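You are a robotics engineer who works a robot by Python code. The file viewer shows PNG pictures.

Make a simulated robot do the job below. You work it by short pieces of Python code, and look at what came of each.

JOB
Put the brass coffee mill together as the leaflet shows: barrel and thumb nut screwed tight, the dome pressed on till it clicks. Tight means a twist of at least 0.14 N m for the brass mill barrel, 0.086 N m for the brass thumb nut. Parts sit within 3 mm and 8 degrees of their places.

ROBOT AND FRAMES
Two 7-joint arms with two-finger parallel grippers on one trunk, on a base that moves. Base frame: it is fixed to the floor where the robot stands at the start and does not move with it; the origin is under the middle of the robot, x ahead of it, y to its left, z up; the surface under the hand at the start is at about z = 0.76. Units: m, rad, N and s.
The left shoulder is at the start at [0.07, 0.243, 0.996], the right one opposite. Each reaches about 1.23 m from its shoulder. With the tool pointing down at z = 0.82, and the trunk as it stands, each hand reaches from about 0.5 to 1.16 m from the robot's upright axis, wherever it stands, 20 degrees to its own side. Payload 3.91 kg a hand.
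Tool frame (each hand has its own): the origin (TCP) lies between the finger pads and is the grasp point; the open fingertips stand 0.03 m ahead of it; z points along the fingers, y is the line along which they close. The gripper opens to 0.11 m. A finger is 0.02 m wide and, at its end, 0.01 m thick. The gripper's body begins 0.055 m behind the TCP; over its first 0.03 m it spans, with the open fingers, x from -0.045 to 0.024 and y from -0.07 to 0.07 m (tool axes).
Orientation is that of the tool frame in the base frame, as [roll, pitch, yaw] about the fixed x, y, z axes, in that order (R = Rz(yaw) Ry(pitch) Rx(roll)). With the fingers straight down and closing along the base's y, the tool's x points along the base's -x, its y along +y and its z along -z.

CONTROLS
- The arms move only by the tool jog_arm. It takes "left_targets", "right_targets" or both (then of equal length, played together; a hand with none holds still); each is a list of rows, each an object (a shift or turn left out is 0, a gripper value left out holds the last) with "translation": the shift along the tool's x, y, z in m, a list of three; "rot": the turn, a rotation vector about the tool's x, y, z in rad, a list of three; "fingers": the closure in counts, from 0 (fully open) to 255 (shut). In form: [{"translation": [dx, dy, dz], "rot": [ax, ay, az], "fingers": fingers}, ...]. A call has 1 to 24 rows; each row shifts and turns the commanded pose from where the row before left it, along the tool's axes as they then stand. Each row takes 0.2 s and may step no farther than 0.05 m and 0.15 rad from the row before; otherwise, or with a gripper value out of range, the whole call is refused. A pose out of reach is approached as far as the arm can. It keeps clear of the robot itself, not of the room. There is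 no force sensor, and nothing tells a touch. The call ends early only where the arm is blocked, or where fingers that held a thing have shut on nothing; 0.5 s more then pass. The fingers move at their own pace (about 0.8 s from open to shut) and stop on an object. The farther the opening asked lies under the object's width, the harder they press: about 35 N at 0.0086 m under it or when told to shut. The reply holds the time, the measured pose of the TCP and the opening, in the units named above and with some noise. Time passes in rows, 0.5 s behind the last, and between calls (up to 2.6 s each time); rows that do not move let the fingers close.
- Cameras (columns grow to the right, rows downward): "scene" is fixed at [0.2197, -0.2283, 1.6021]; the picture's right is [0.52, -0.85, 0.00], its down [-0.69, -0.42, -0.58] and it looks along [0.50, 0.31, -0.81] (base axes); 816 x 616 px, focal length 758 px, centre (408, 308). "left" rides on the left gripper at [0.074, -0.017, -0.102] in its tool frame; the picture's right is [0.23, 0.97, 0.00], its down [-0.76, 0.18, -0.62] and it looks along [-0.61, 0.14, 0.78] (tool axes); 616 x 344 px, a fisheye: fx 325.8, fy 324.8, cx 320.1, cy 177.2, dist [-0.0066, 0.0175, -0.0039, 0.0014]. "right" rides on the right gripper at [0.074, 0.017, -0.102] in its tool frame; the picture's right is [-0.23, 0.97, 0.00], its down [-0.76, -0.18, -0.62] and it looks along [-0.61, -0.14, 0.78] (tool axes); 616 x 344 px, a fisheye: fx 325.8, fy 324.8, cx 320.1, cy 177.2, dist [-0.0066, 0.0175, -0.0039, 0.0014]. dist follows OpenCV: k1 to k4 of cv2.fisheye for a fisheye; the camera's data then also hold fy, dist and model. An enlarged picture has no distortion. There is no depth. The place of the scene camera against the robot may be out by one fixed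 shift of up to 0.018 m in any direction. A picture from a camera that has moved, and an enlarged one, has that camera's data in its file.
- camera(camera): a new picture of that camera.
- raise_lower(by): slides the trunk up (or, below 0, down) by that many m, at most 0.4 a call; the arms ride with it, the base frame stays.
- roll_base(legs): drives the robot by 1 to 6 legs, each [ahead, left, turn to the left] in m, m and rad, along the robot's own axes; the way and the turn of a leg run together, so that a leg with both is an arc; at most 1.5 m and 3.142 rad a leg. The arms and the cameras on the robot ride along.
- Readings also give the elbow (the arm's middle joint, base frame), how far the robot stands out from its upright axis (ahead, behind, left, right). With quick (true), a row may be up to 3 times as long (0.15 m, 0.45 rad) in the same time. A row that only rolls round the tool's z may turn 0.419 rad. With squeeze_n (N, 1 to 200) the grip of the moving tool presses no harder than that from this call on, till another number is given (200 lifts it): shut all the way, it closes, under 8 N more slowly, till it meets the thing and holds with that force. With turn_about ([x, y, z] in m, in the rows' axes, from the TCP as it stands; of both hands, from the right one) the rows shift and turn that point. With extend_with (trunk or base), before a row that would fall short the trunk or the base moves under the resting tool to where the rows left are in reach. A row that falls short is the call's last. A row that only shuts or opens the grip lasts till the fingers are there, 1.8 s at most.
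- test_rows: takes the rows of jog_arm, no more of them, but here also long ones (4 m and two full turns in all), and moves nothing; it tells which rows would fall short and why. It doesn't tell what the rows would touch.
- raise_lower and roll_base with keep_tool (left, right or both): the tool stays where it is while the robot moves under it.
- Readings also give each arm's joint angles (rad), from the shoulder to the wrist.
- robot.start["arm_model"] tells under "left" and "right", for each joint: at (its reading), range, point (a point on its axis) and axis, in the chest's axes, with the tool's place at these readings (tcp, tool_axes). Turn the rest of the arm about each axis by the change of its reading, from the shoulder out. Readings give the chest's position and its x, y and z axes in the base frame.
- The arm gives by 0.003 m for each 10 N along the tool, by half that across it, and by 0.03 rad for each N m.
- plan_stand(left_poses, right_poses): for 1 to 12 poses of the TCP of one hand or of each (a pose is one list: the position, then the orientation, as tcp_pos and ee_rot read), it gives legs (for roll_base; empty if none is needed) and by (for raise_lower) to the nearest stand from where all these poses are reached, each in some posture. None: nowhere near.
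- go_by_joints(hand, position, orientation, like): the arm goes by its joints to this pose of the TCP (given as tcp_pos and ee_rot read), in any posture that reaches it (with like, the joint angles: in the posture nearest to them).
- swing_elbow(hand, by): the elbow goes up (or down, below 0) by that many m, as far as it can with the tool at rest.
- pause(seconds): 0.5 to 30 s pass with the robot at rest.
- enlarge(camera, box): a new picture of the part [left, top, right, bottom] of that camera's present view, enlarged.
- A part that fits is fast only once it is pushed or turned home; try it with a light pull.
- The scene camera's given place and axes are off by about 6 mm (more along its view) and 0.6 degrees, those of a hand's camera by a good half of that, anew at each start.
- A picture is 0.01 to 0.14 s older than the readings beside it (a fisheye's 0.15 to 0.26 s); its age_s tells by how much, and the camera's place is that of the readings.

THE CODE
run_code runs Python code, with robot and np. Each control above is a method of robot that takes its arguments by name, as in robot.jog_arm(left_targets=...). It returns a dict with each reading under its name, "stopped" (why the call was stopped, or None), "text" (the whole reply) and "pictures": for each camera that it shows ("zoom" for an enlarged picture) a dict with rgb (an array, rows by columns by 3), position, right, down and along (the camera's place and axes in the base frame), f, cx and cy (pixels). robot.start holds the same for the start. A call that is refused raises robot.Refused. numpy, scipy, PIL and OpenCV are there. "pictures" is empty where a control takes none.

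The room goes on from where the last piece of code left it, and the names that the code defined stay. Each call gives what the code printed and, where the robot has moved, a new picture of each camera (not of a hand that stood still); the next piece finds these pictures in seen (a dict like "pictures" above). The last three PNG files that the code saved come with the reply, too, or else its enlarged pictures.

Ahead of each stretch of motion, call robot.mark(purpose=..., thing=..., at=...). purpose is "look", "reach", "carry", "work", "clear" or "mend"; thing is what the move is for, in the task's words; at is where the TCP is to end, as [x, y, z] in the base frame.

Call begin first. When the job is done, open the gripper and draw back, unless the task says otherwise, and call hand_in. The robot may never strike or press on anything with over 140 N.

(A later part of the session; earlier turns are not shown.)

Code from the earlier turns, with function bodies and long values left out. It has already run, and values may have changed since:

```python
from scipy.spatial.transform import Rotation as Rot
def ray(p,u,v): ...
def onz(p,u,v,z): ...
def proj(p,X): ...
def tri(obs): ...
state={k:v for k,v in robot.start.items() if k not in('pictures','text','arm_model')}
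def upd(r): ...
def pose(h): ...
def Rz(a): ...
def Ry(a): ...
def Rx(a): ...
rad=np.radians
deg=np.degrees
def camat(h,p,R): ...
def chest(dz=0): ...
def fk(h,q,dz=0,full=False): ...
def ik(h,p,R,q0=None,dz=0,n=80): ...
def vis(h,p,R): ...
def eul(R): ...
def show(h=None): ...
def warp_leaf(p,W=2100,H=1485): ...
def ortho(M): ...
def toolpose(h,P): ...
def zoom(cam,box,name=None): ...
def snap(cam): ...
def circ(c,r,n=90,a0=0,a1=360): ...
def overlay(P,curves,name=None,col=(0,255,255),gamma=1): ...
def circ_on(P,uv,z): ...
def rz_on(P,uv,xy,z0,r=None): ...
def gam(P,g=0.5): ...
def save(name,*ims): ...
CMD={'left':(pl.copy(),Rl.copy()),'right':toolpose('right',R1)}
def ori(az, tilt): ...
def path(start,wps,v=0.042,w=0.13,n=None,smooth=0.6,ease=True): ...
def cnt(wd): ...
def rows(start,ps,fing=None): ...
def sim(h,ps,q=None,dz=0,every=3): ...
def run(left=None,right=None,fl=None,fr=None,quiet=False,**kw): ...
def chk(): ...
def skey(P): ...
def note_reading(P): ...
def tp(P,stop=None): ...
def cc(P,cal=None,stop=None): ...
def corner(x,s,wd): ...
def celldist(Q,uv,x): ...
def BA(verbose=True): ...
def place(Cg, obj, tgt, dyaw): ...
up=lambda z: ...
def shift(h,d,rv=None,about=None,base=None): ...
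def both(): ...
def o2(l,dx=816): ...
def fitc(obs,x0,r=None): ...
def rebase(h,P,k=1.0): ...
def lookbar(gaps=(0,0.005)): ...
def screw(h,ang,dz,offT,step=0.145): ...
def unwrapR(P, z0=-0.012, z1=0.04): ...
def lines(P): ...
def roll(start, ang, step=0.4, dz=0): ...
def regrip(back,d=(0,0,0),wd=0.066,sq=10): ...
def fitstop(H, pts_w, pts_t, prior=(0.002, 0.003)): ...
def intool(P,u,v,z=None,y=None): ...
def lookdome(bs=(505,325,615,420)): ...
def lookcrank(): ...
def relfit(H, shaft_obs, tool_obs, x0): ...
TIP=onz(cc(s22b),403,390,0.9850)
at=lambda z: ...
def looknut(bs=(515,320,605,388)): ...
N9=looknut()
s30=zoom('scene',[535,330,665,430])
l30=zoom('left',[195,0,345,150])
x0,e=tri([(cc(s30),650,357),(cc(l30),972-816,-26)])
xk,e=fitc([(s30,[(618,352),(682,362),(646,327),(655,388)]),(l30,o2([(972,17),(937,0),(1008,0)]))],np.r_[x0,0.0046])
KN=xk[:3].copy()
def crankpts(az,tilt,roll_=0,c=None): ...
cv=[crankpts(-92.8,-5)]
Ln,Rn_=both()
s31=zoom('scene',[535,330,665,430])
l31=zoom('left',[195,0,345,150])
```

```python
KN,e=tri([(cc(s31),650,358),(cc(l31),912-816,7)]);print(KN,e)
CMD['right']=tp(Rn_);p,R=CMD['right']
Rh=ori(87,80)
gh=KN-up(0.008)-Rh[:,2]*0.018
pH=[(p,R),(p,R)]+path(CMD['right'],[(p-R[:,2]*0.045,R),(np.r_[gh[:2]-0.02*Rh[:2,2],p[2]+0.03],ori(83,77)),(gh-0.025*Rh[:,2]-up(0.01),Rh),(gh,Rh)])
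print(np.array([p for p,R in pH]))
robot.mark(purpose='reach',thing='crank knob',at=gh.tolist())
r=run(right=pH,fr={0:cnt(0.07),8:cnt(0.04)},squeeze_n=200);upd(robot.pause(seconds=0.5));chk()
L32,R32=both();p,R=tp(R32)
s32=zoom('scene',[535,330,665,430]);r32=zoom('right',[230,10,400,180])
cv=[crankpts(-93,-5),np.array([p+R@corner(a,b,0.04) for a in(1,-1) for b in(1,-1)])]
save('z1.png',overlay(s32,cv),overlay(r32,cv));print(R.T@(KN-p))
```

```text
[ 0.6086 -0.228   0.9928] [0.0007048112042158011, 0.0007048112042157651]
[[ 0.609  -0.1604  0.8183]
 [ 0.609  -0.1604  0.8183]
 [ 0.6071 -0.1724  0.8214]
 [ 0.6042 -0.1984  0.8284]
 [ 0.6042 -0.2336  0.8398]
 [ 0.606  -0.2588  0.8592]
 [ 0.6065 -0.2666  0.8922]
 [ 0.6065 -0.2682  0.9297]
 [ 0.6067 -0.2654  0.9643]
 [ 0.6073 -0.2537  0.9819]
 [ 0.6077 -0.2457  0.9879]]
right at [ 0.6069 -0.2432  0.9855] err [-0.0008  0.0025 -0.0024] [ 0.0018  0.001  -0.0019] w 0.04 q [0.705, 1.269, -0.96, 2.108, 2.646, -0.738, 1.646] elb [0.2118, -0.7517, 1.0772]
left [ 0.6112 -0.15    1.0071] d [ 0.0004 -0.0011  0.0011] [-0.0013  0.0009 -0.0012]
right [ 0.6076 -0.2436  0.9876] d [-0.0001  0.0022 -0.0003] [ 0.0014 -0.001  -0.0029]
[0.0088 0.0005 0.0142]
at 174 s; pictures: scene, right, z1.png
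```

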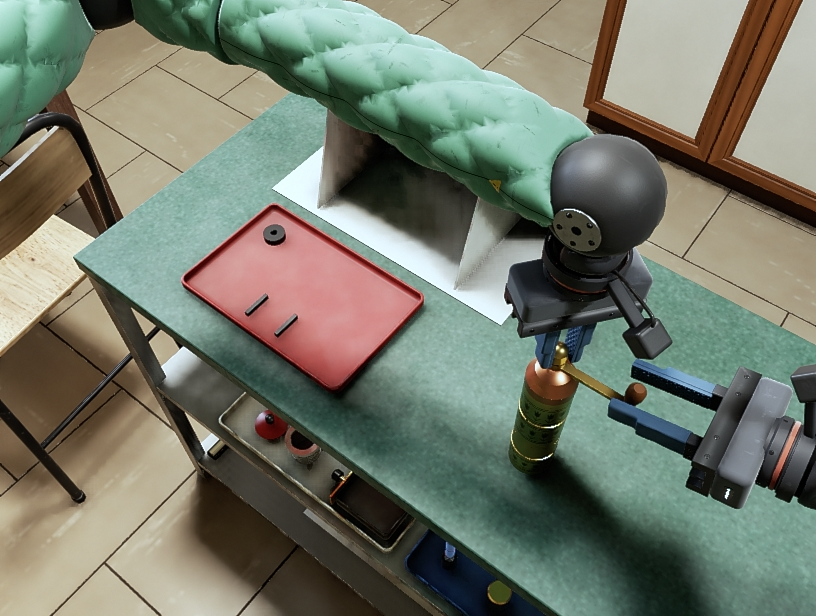

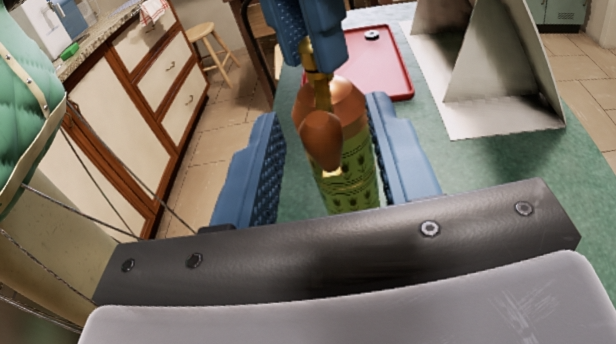

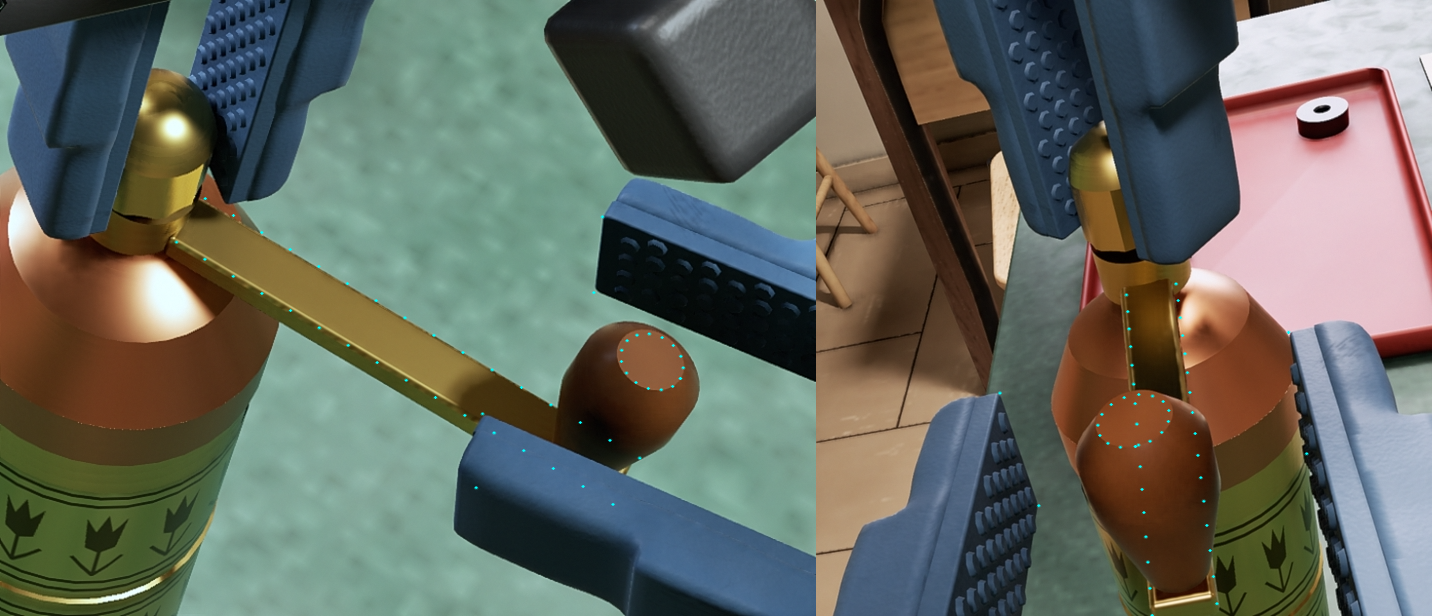

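```python
robot.mark(purpose='work',thing='crank knob',at=(CMD['right'][0]+up(0.0065)).tolist())
ps=[CMD['right'],shift('right',[0,0.0006,0.003]),shift('right',[0,0.0013,0.0062])]
r=run(right=ps,fr={0:255},squeeze_n=5);chk()
def looknut2():
    L,R_=both()
    s=zoom('scene',[535,330,665,430]);r_=zoom('right',[270,25,370,115]);l=zoom('left',[265,60,385,180]);rw=zoom('right',[230,10,400,180])
    cv=[crankpts(-93,0)]
    save('z1.png',overlay(s,cv),overlay(rw,cv));save('z2.png',gam(r_,0.7),gam(l,0.7))
    return L,R_,s,l,r_
M1=looknut2()
robot.mark(purpose='work',thing='brass thumb nut',at=CMD['left'][0].tolist())
ps=roll(CMD['left'],120,0.25,-0.0002);ps+=[ps[-1]]
r=run(left=ps,squeeze_n=20);chk();print(state['right_width'])
M2=looknut2()
save('z3.png',gam(M1[4],0.7),gam(M1[3],0.7))
```

```text
right at [ 0.6079 -0.2426  0.9928] err [ 0.0002  0.0018 -0.0013] [ 0.002   0.0038 -0.0002] w 0.017 q [0.712, 1.269, -0.956, 2.114, 2.644, -0.74, 1.662] elb [0.2099, -0.7481, 1.0803]
left [ 0.6112 -0.1499  1.007 ] d [ 0.0004 -0.001   0.001 ] [-0.0017  0.0016 -0.001 ]
right [ 0.6081 -0.2426  0.9932] d [ 0.0004  0.0019 -0.001 ] [ 0.0027  0.0029 -0.0002]
left at [ 0.6116 -0.1486  1.0077] err [0.0008 0.0003 0.0019] [-0.0014  0.0013 -0.0016] w 0.0183 q [1.623, 0.279, -1.627, 1.923, -1.543, 1.508, -2.81] elb [0.5984, 0.3577, 1.228]
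left [ 0.6114 -0.1492  1.006 ] d [ 0.0006 -0.0003  0.0002] [ 0.0006  0.0026 -0.0013]
right [ 0.6085 -0.2425  0.9934] d [ 0.0008  0.0019 -0.0007] [ 0.0044  0.0027 -0.0013]
0.017
at 179 s; pictures: scene, right, left, z1.png, z2.png, z3.png
```

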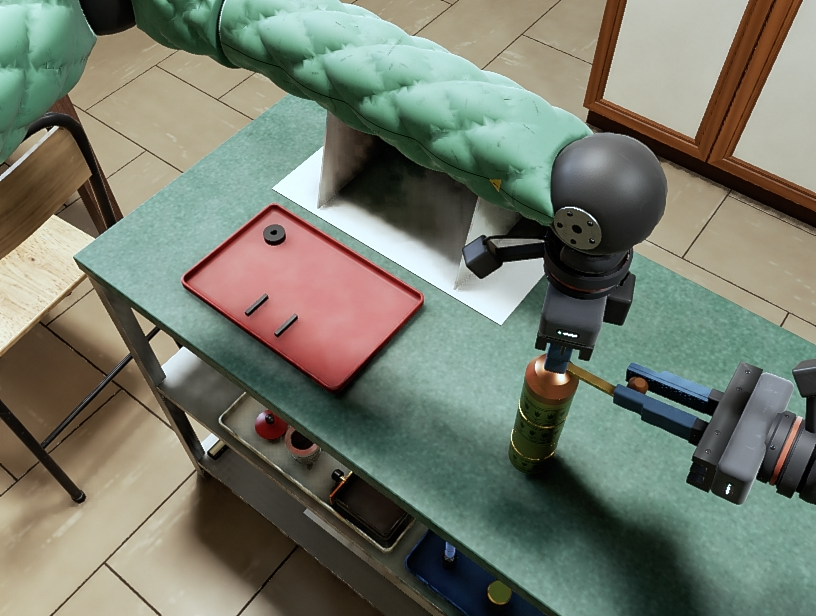

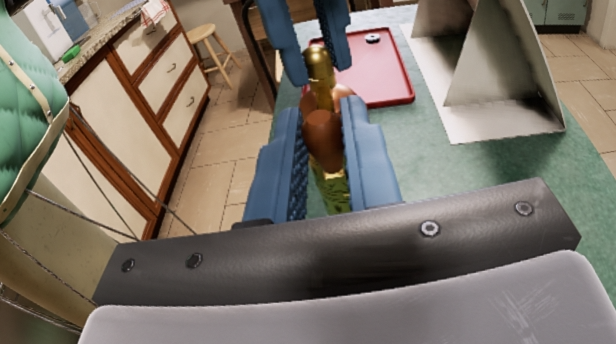

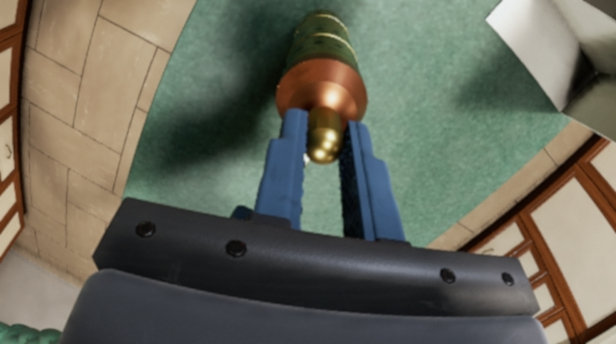

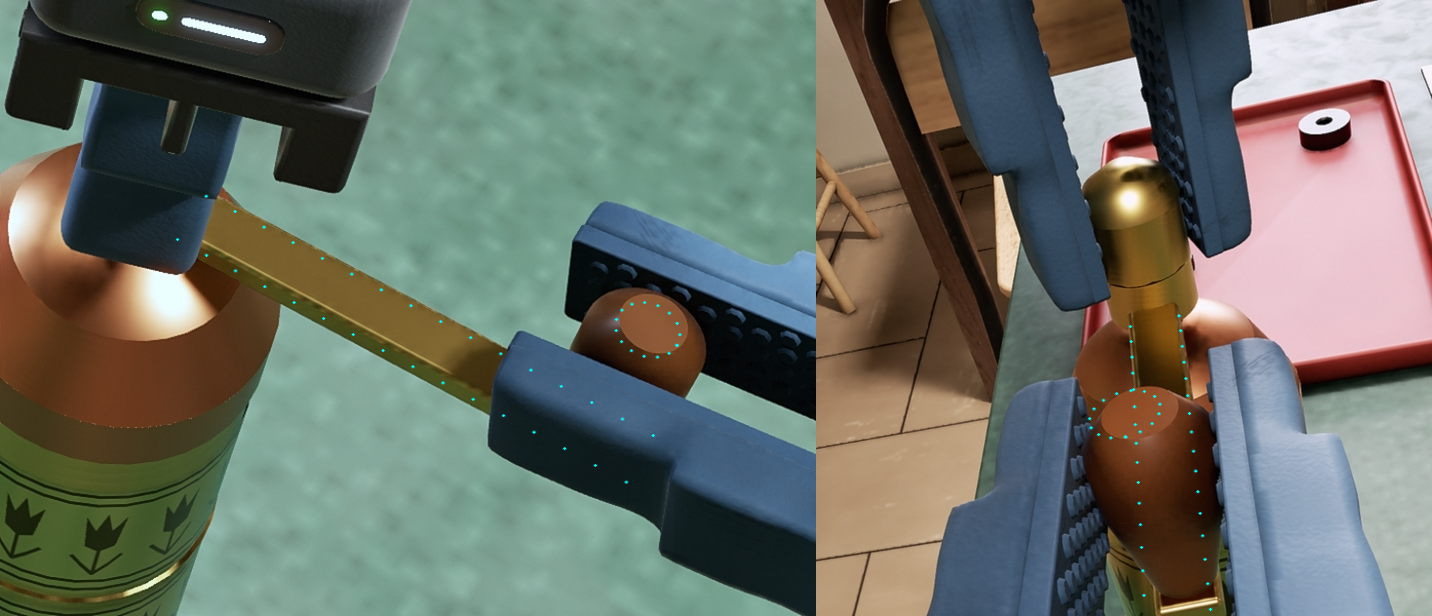

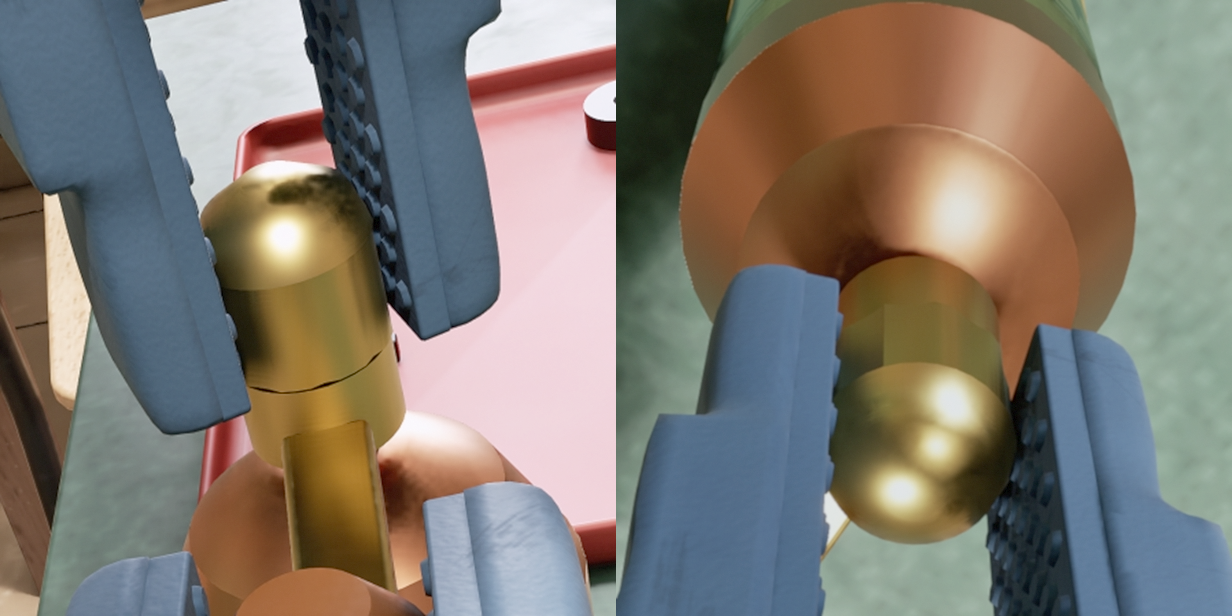

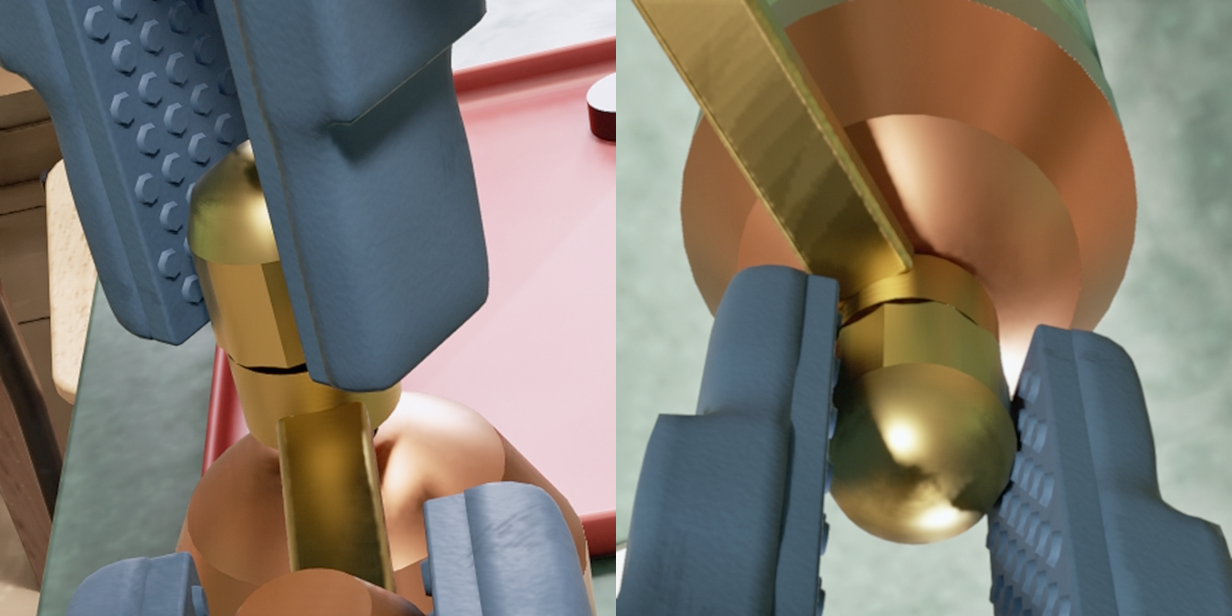

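```python
regrip(270,(-0.0003,0,0.0005),wd=0.030,sq=20);chk()
M3=looknut2()
ps=roll(CMD['left'],105,0.2,-0.0003);ps+=[ps[-1]]
r=run(left=ps);chk();print(state['right_width'],state['right_tcp_pos'])
M4=looknut2()
save('z3.png',gam(M3[4],0.7),gam(M3[3],0.7))
```

```text
left at [ 0.6107 -0.1483  1.0104] err [0.0002 0.0006 0.0041] [-0.0037  0.      0.0032] w 0.0183 q [1.676, 0.276, -1.679, 1.925, -1.513, 1.454, 1.906] elb [0.5972, 0.3553, 1.2546]
left [ 0.6117 -0.1483  1.0083] d [0.0013 0.0006 0.002 ] [-0.0039  0.0005  0.0022]
right [ 0.6086 -0.2422  0.9934] d [ 0.0009  0.0023 -0.0008] [ 0.004   0.0027 -0.0015]
left at [ 0.6102 -0.1485  1.0101] err [-0.0003  0.0004  0.0041] [ 0.001  -0.0036  0.0038] w 0.0183 q [1.646, 0.278, -1.655, 1.927, -1.538, 1.484, 0.077] elb [0.6003, 0.3562, 1.2467]
left [ 0.6113 -0.1488  1.008 ] d [0.0009 0.0001 0.002 ] [-0.0007 -0.0044  0.0014]
right [ 0.6083 -0.2426  0.9933] d [ 0.0006  0.0018 -0.0009] [0.0047 0.003  0.0002]
0.017 [0.6082, -0.2426, 0.9929]
at 187 s; pictures: scene, left, z1.png, z2.png, z3.png
```

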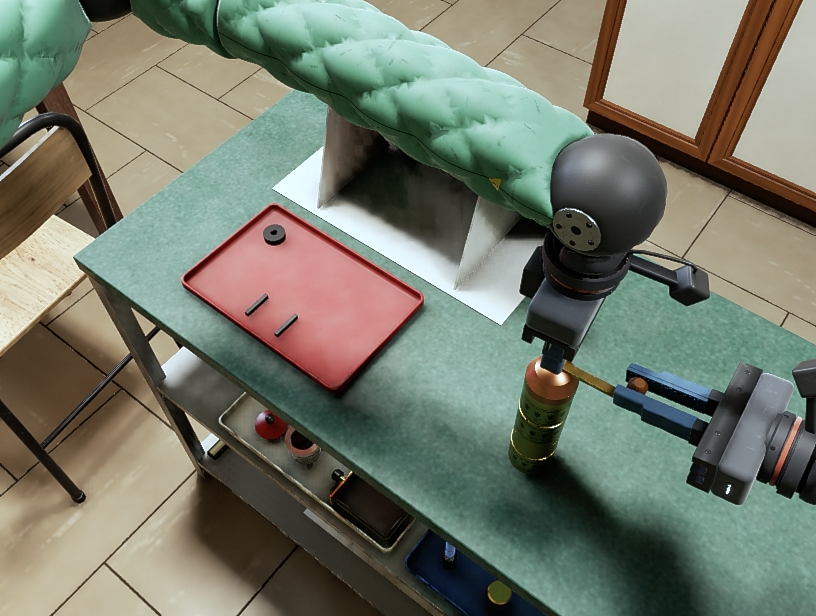

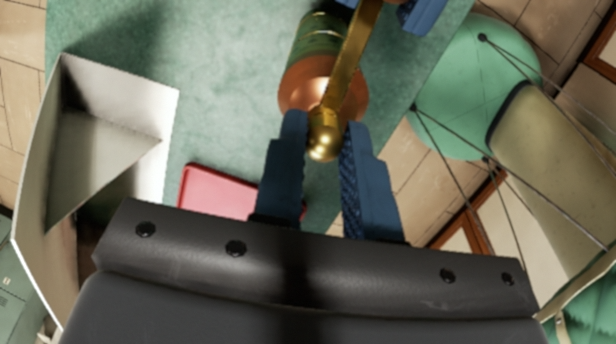

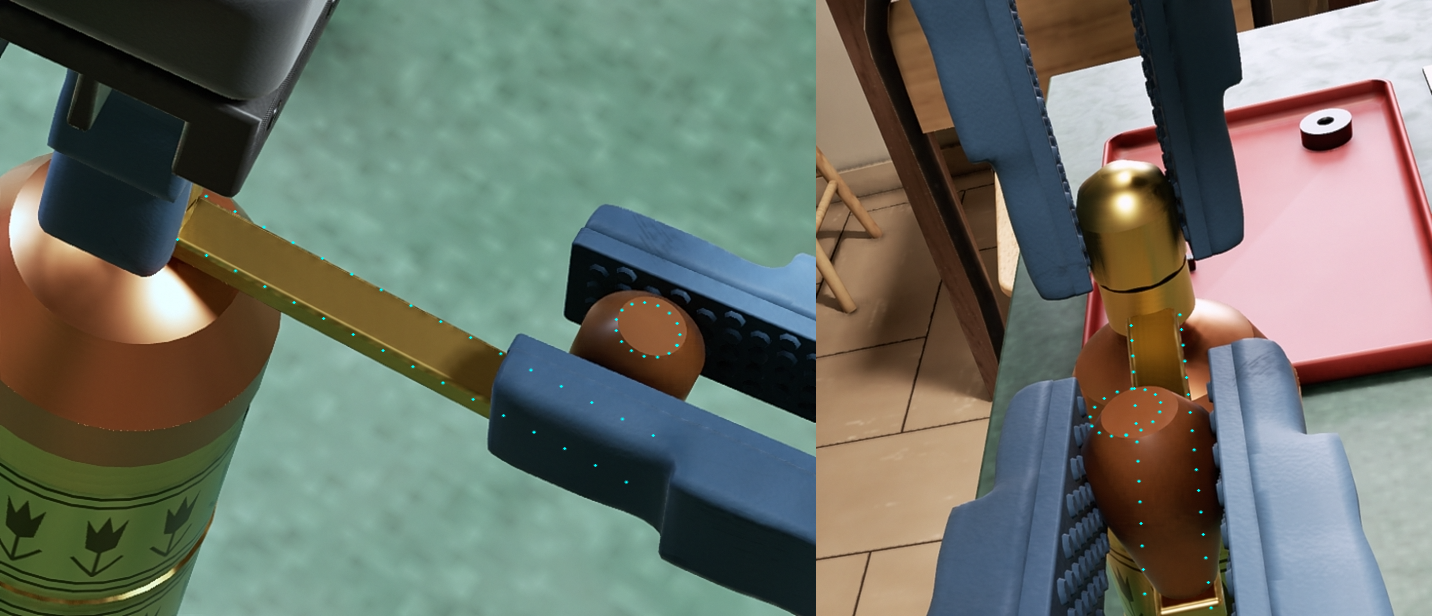

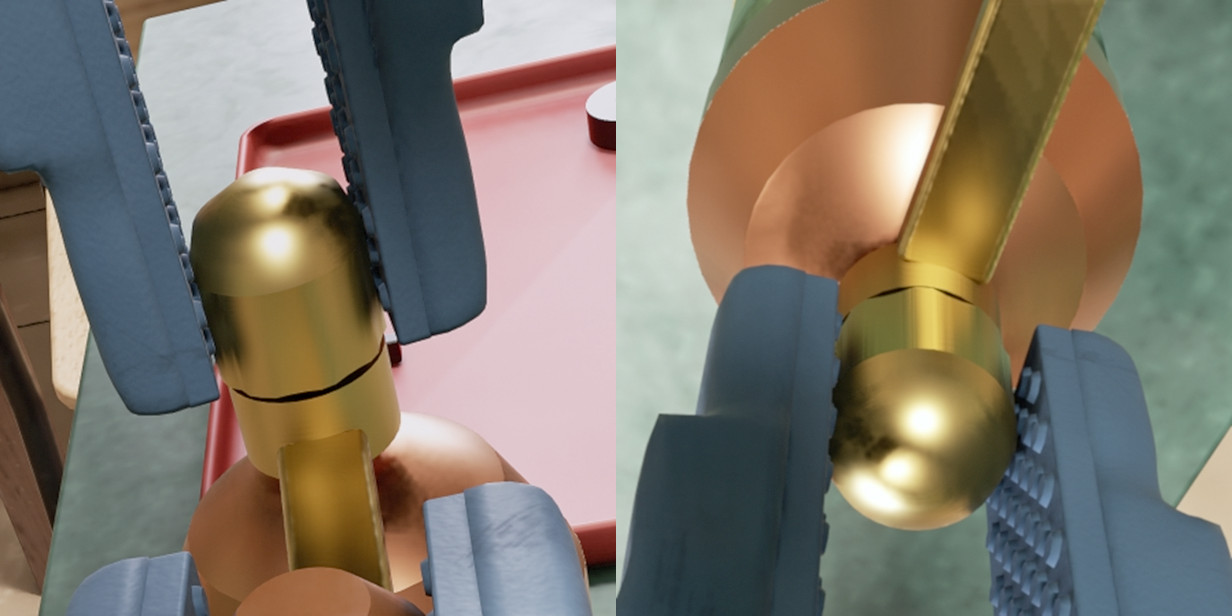

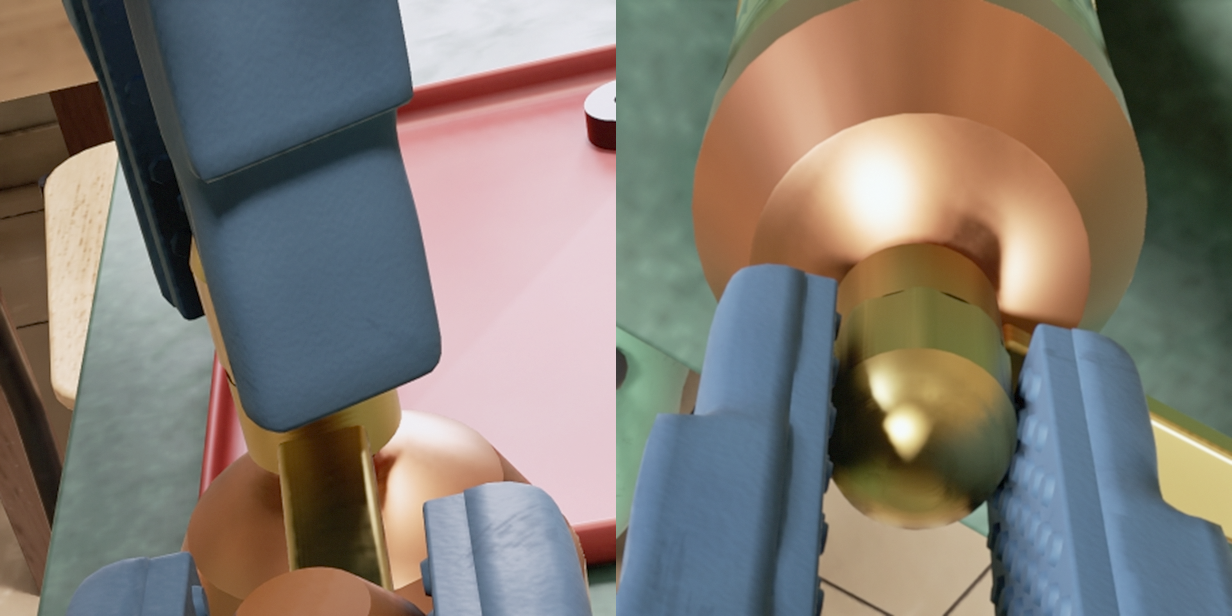

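```python
ps=roll(CMD['left'],80,0.15,-0.0002);ps+=[ps[-1]]
r=run(left=ps);chk();print(state['right_width'],state['right_tcp_pos'])
M5=looknut2()
```

```text
left at [ 0.6111 -0.1493  1.0085] err [ 0.0006 -0.0004  0.0027] [ 0.0009 -0.0019  0.0011] w 0.0183 q [1.632, 0.278, -1.635, 1.925, -1.545, 1.503, -1.321] elb [0.5974, 0.3527, 1.2362]
left [ 0.6122 -0.1492  1.0077] d [ 0.0017 -0.0003  0.0019] [-0.0024 -0.0005  0.0003]
right [ 0.6087 -0.2423  0.9934] d [ 0.001   0.0021 -0.0007] [ 0.0041  0.0026 -0.001 ]
0.017 [0.6084, -0.2424, 0.9931]
at 190 s; pictures: scene, left, z1.png, z2.png
```

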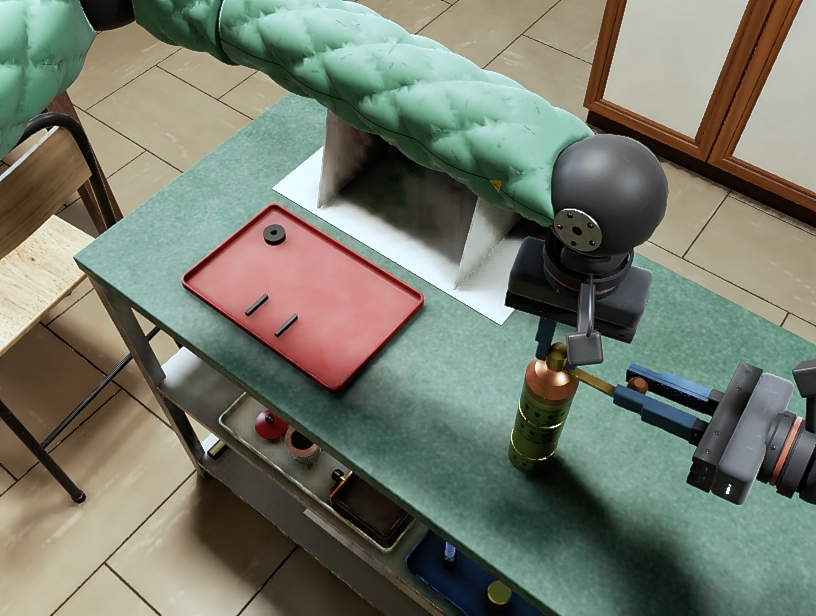

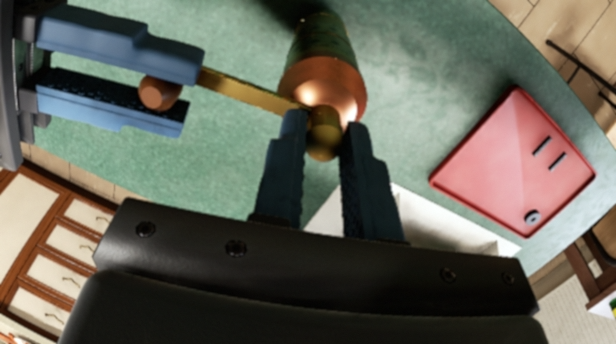

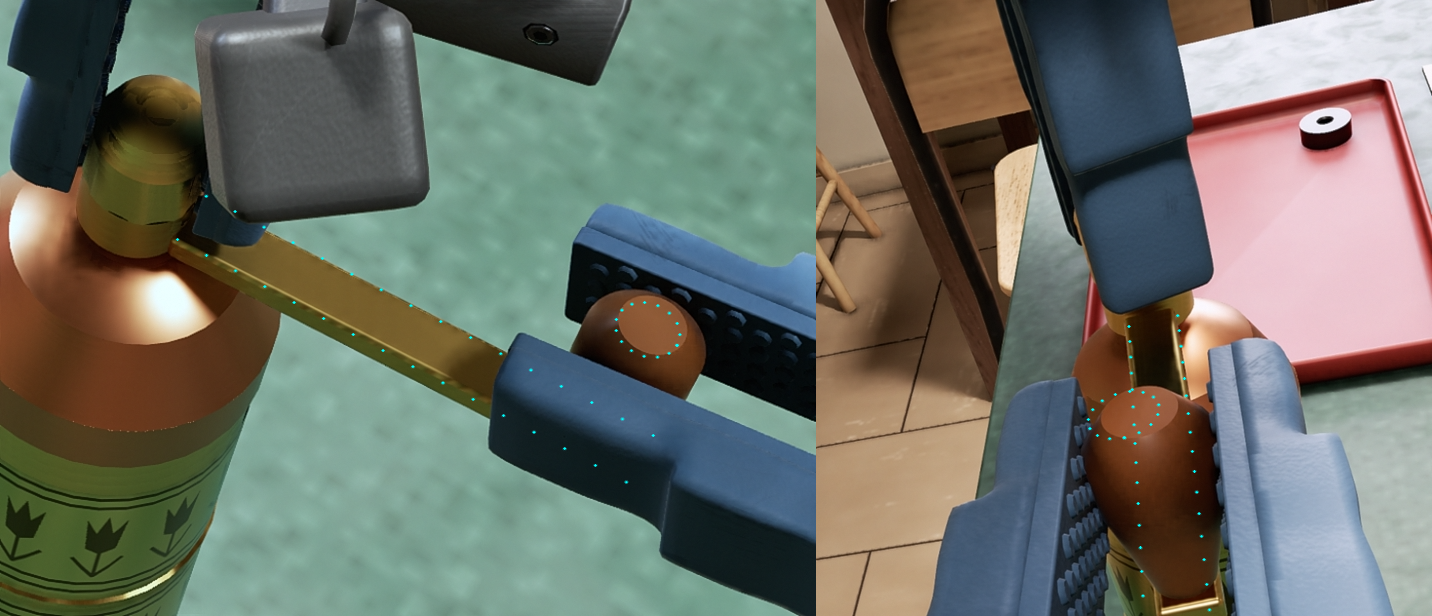

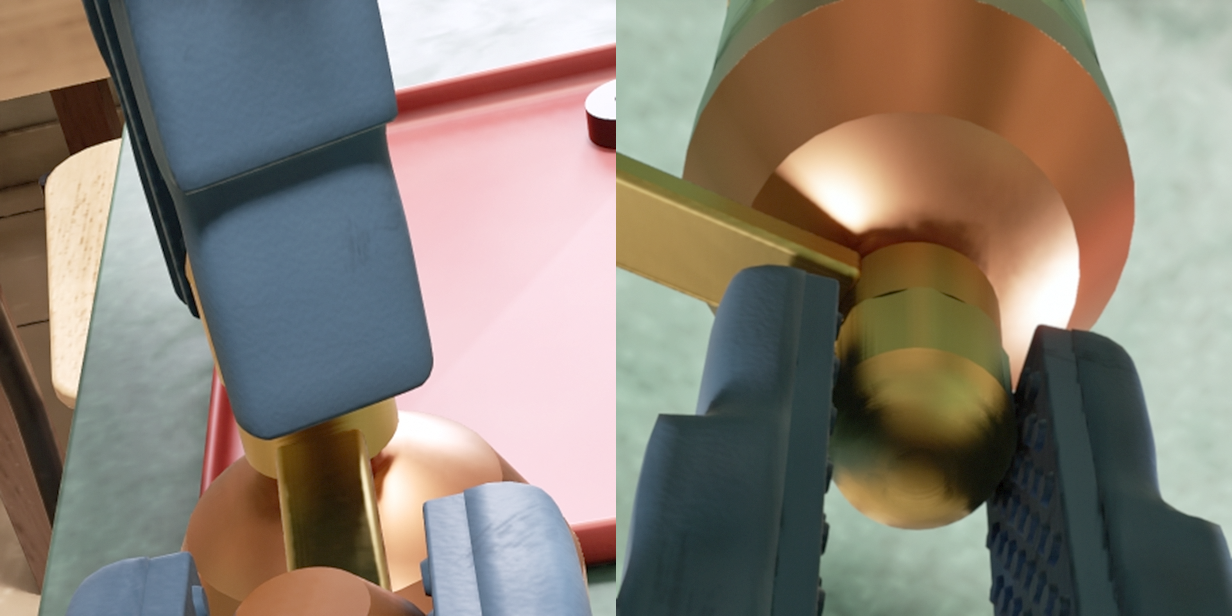

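```python
ps=roll(CMD['left'],88,0.15,0);ps+=[ps[-1]]
r=run(left=ps);chk();print(state['right_width'],state['right_tcp_pos'])
M6=looknut2()
save('z3.png',gam(M2[4],0.7),gam(M6[4],0.7))
```

```text
left at [ 0.6094 -0.1492  1.0085] err [-0.0011 -0.0003  0.0027] [-0.0039 -0.0055 -0.0032] w 0.0183 q [1.618, 0.279, -1.621, 1.93, -1.557, 1.515, -2.859] elb [0.5996, 0.3545, 1.2325]
left [ 0.6095 -0.1489  1.0084] d [-0.001  -0.      0.0026] [-0.0025 -0.0069 -0.0042]
right [ 0.6081 -0.2421  0.9936] d [ 0.0004  0.0024 -0.0005] [0.0041 0.0031 0.0011]
0.017 [0.6079, -0.2421, 0.9932]
at 192 s; pictures: scene, left, z1.png, z2.png, z3.png
```

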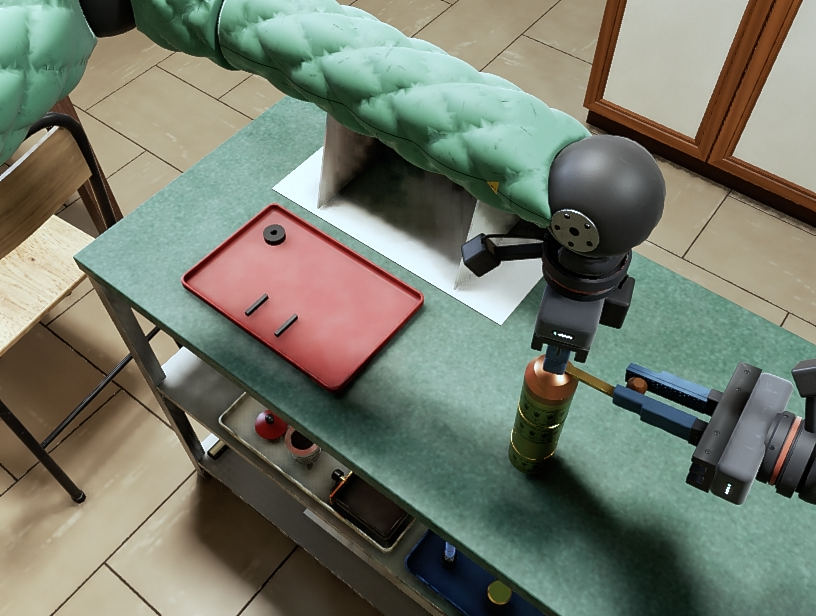

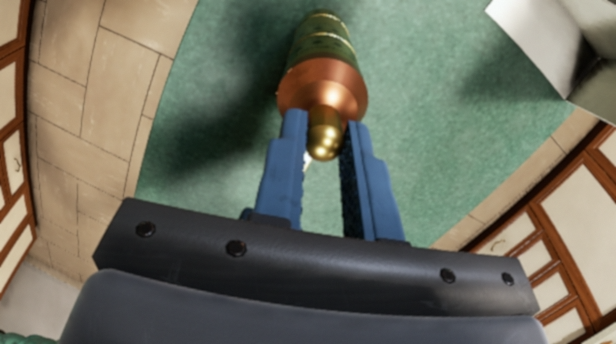

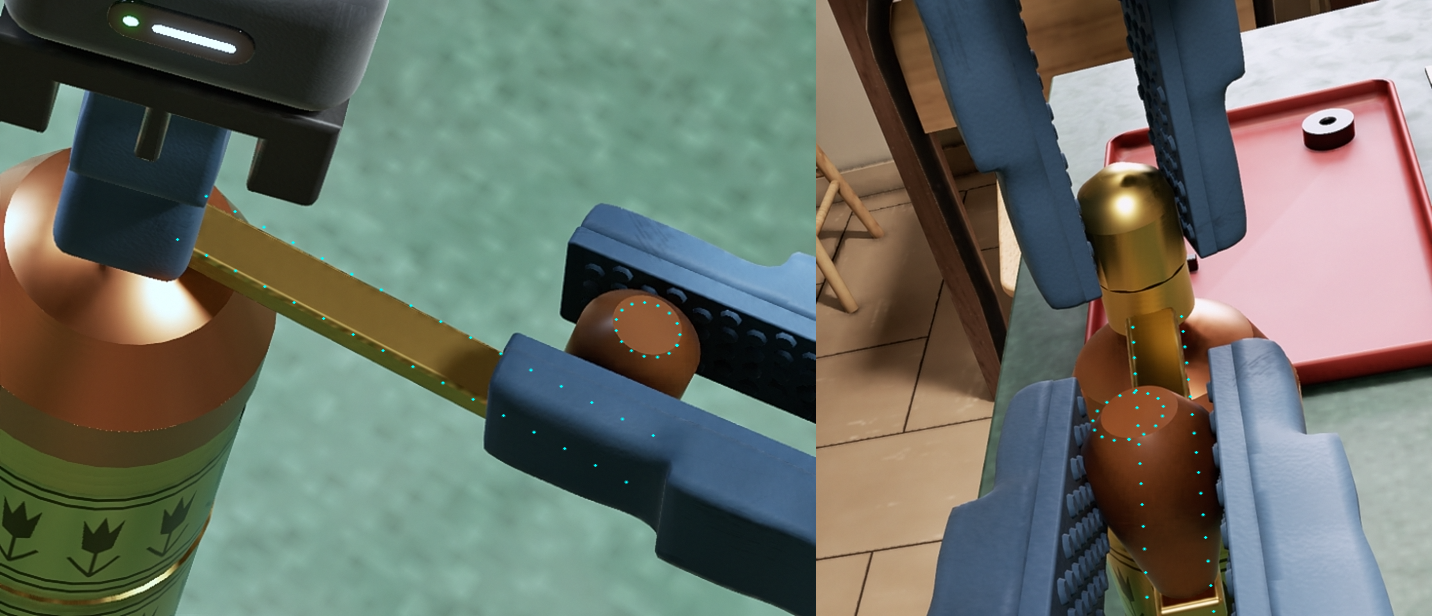

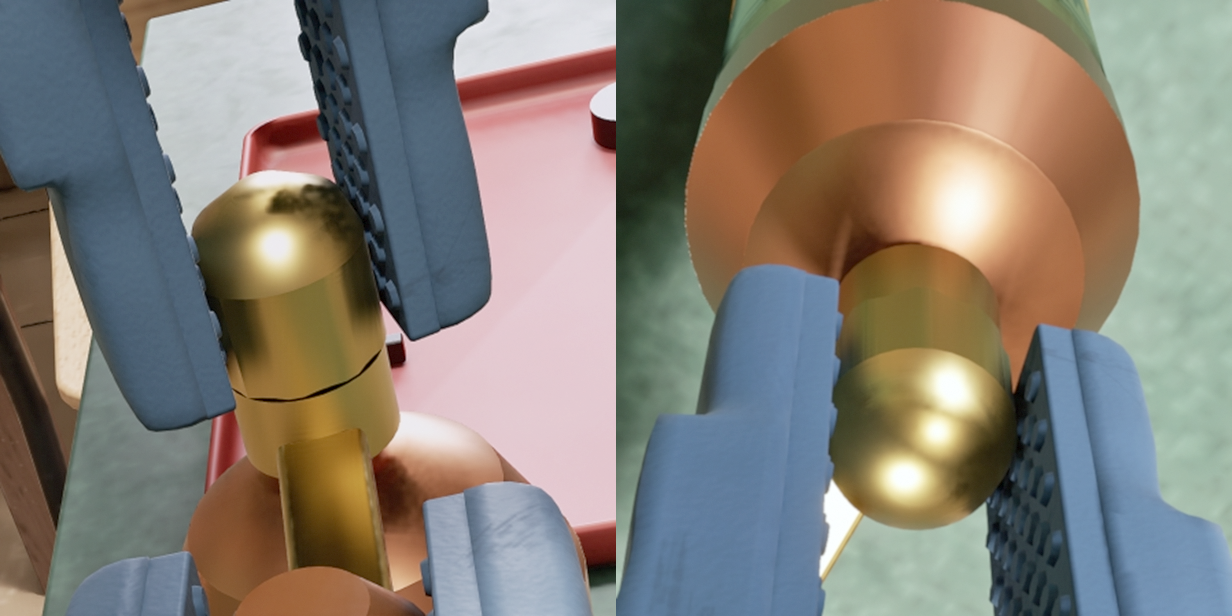

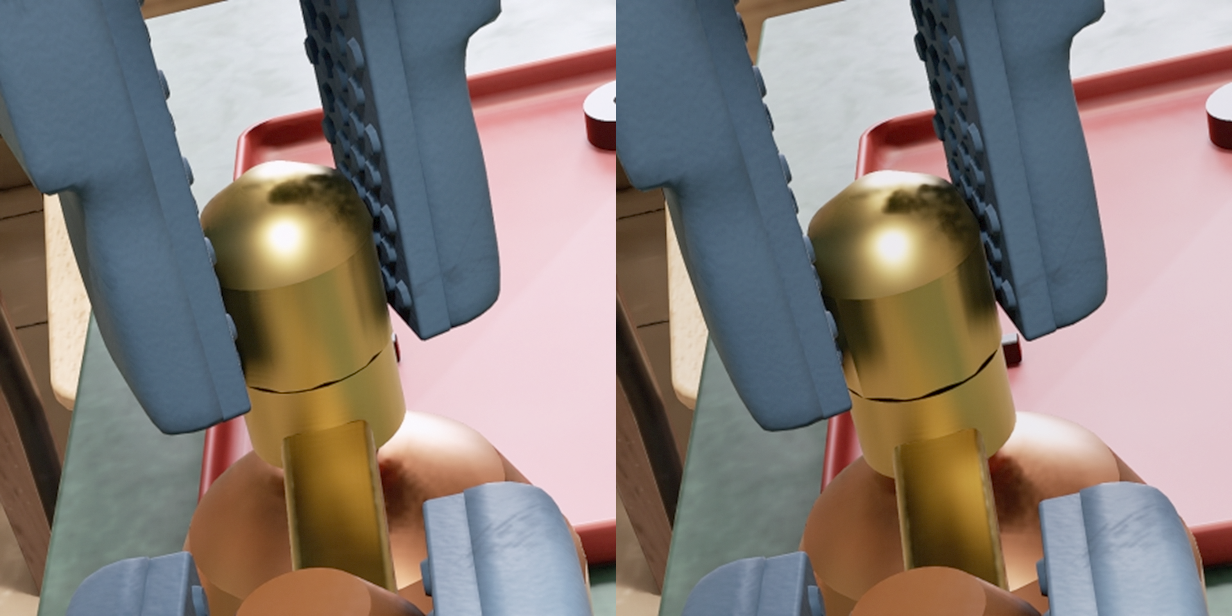

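```python
regrip(273,(0.0002,0,-0.0003),wd=0.030,sq=20);chk()
M7=looknut2()
ps=roll(CMD['left'],105,0.15,0);ps+=[ps[-1]]
r=run(left=ps);chk();print(state['right_width'],state['right_tcp_pos'])
M8=looknut2()
save('z3.png',gam(M4[4],0.7),gam(M7[3],0.7))
```

```text
left at [ 0.6112 -0.1495  1.007 ] err [ 0.0005 -0.0006  0.0015] [-0.004   0.001   0.0032] w 0.0184 q [1.672, 0.276, -1.681, 1.925, -1.513, 1.454, 1.906] elb [0.6, 0.352, 1.2554]
left [ 0.6112 -0.1485  1.006 ] d [0.0005 0.0004 0.0005] [-0.0031  0.0008 -0.0002]
right [ 0.6082 -0.2426  0.9937] d [ 0.0005  0.0019 -0.0005] [ 0.0039  0.0028 -0.0012]
left at [ 0.611  -0.1498  1.0068] err [ 0.0003 -0.0009  0.0013] [-0.001   0.0016 -0.0022] w 0.0184 q [1.641, 0.278, -1.648, 1.925, -1.536, 1.491, 0.072] elb [0.5987, 0.3527, 1.2397]
left [ 0.6113 -0.149   1.0066] d [ 0.0006 -0.0001  0.0011] [-0.0008  0.0008 -0.0023]
right [ 0.6082 -0.2425  0.9936] d [ 0.0006  0.002  -0.0006] [ 0.0039  0.0032 -0.0003]
0.017 [0.608, -0.2425, 0.9932]
at 200 s; pictures: scene, left, z1.png, z2.png, z3.png
```

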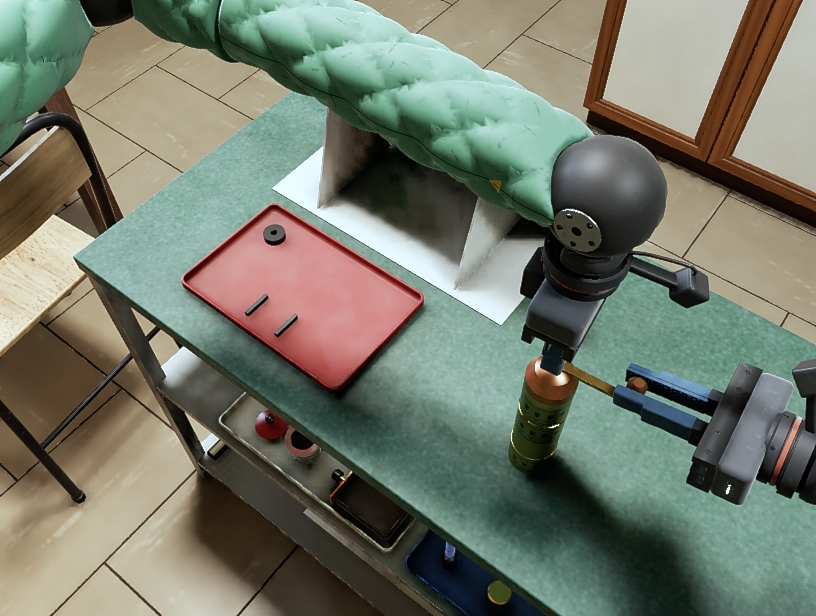

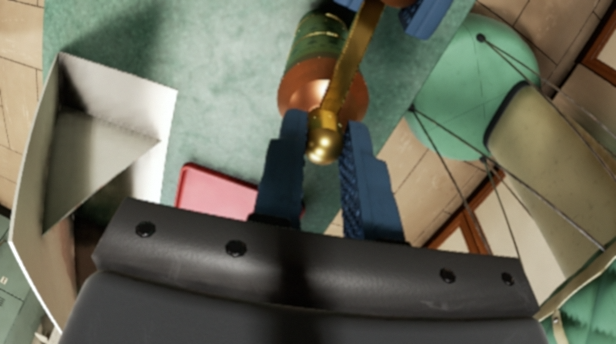

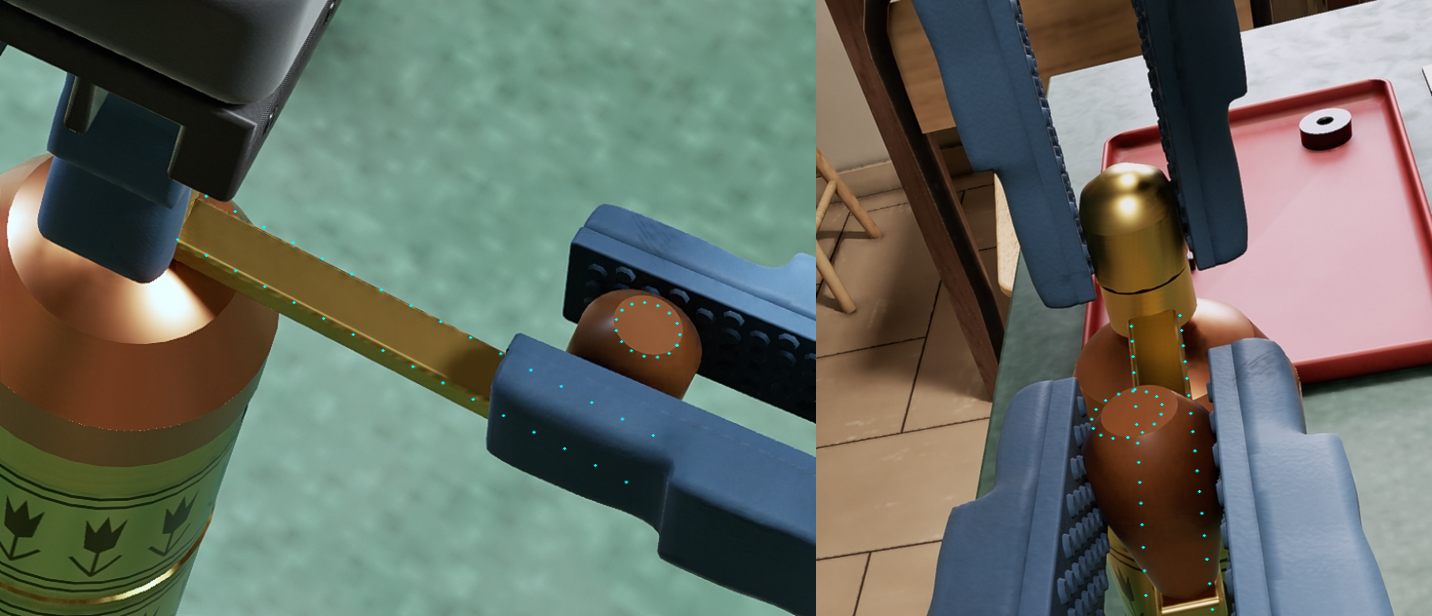

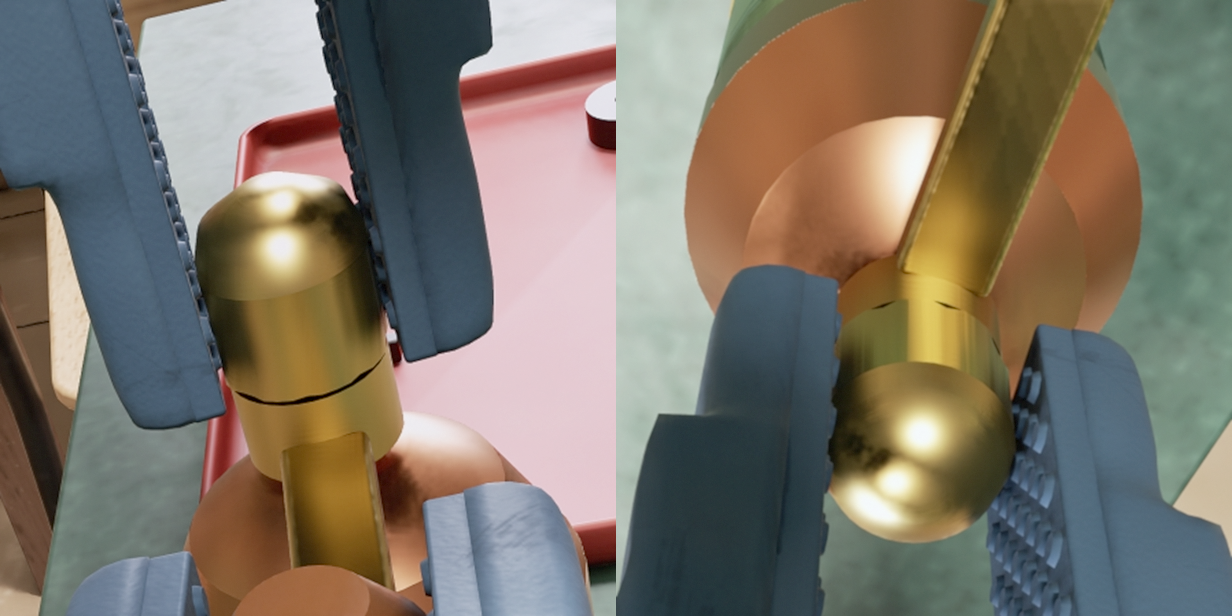

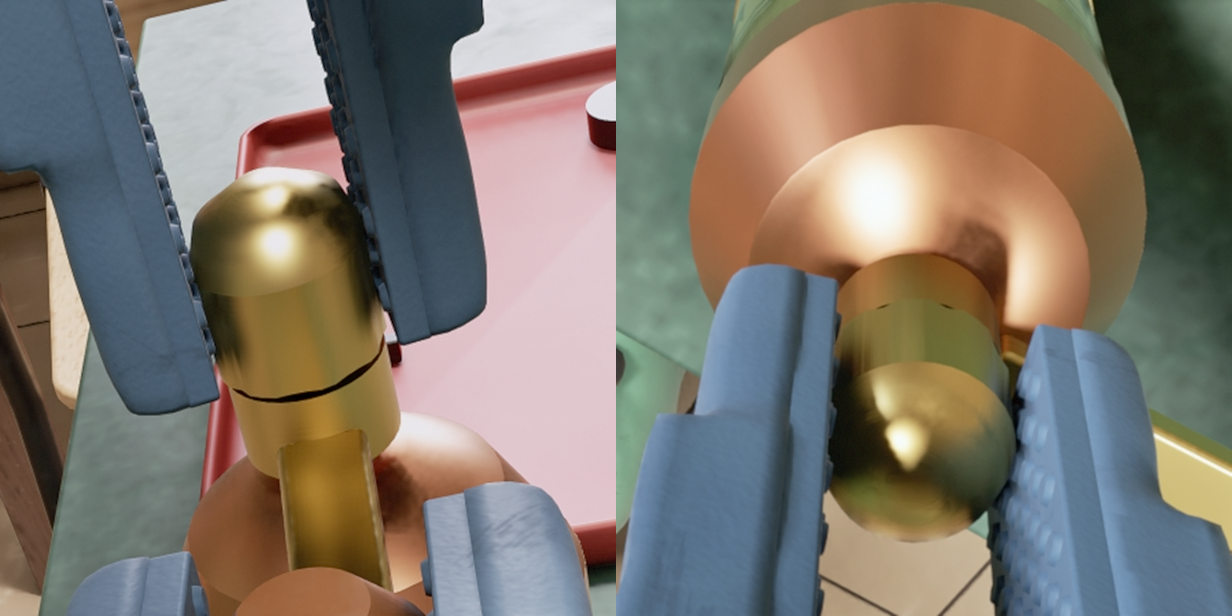

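```python
ps=roll(CMD['left'],80,0.15,0);ps+=[ps[-1]]
r=run(left=ps);chk();print(state['right_width'],state['right_tcp_pos'])
M9=looknut2()
e=Rot.from_matrix(tp(M9[0])[1]@CMD['left'][1].T).as_rotvec()[2];print(e)
if e<0.005:
    ps=roll(CMD['left'],88,0.15,0);ps+=[ps[-1]]
    r=run(left=ps);chk();print(state['right_width'],state['right_tcp_pos'])
    M10=looknut2()
    save('z3.png',gam(M6[4],0.7),gam(M9[3],0.7))
```

```text
left at [ 0.611  -0.1492  1.0067] err [ 0.0003 -0.0003  0.0012] [-0.0065 -0.0011 -0.0039] w 0.0184 q [1.63, 0.281, -1.637, 1.927, -1.543, 1.494, -1.326] elb [0.5988, 0.3581, 1.2381]
left [ 0.6122 -0.1489  1.007 ] d [ 0.0015 -0.      0.0015] [-0.0076  0.0024 -0.0032]
right [ 0.6083 -0.2424  0.9936] d [ 0.0006  0.002  -0.0005] [ 0.0043  0.0031 -0.0008]
0.017 [0.6081, -0.2424, 0.9932]
-0.0035882383241193903
left at [ 0.6111 -0.1496  1.0067] err [ 0.0004 -0.0007  0.0012] [ 0.0003 -0.0016 -0.0062] w 0.0184 q [1.616, 0.278, -1.623, 1.925, -1.555, 1.517, -2.861] elb [0.5987, 0.3543, 1.229]
left [ 0.6107 -0.1493  1.0061] d [ 0.0001 -0.0004  0.0006] [ 0.0018 -0.0003 -0.0044]
right [ 0.6082 -0.243   0.9937] d [ 0.0005  0.0014 -0.0005] [0.0036 0.0031 0.0001]
0.017 [0.6081, -0.2429, 0.9933]
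at 205 s; pictures: scene, left, z1.png, z2.png, z3.png
```

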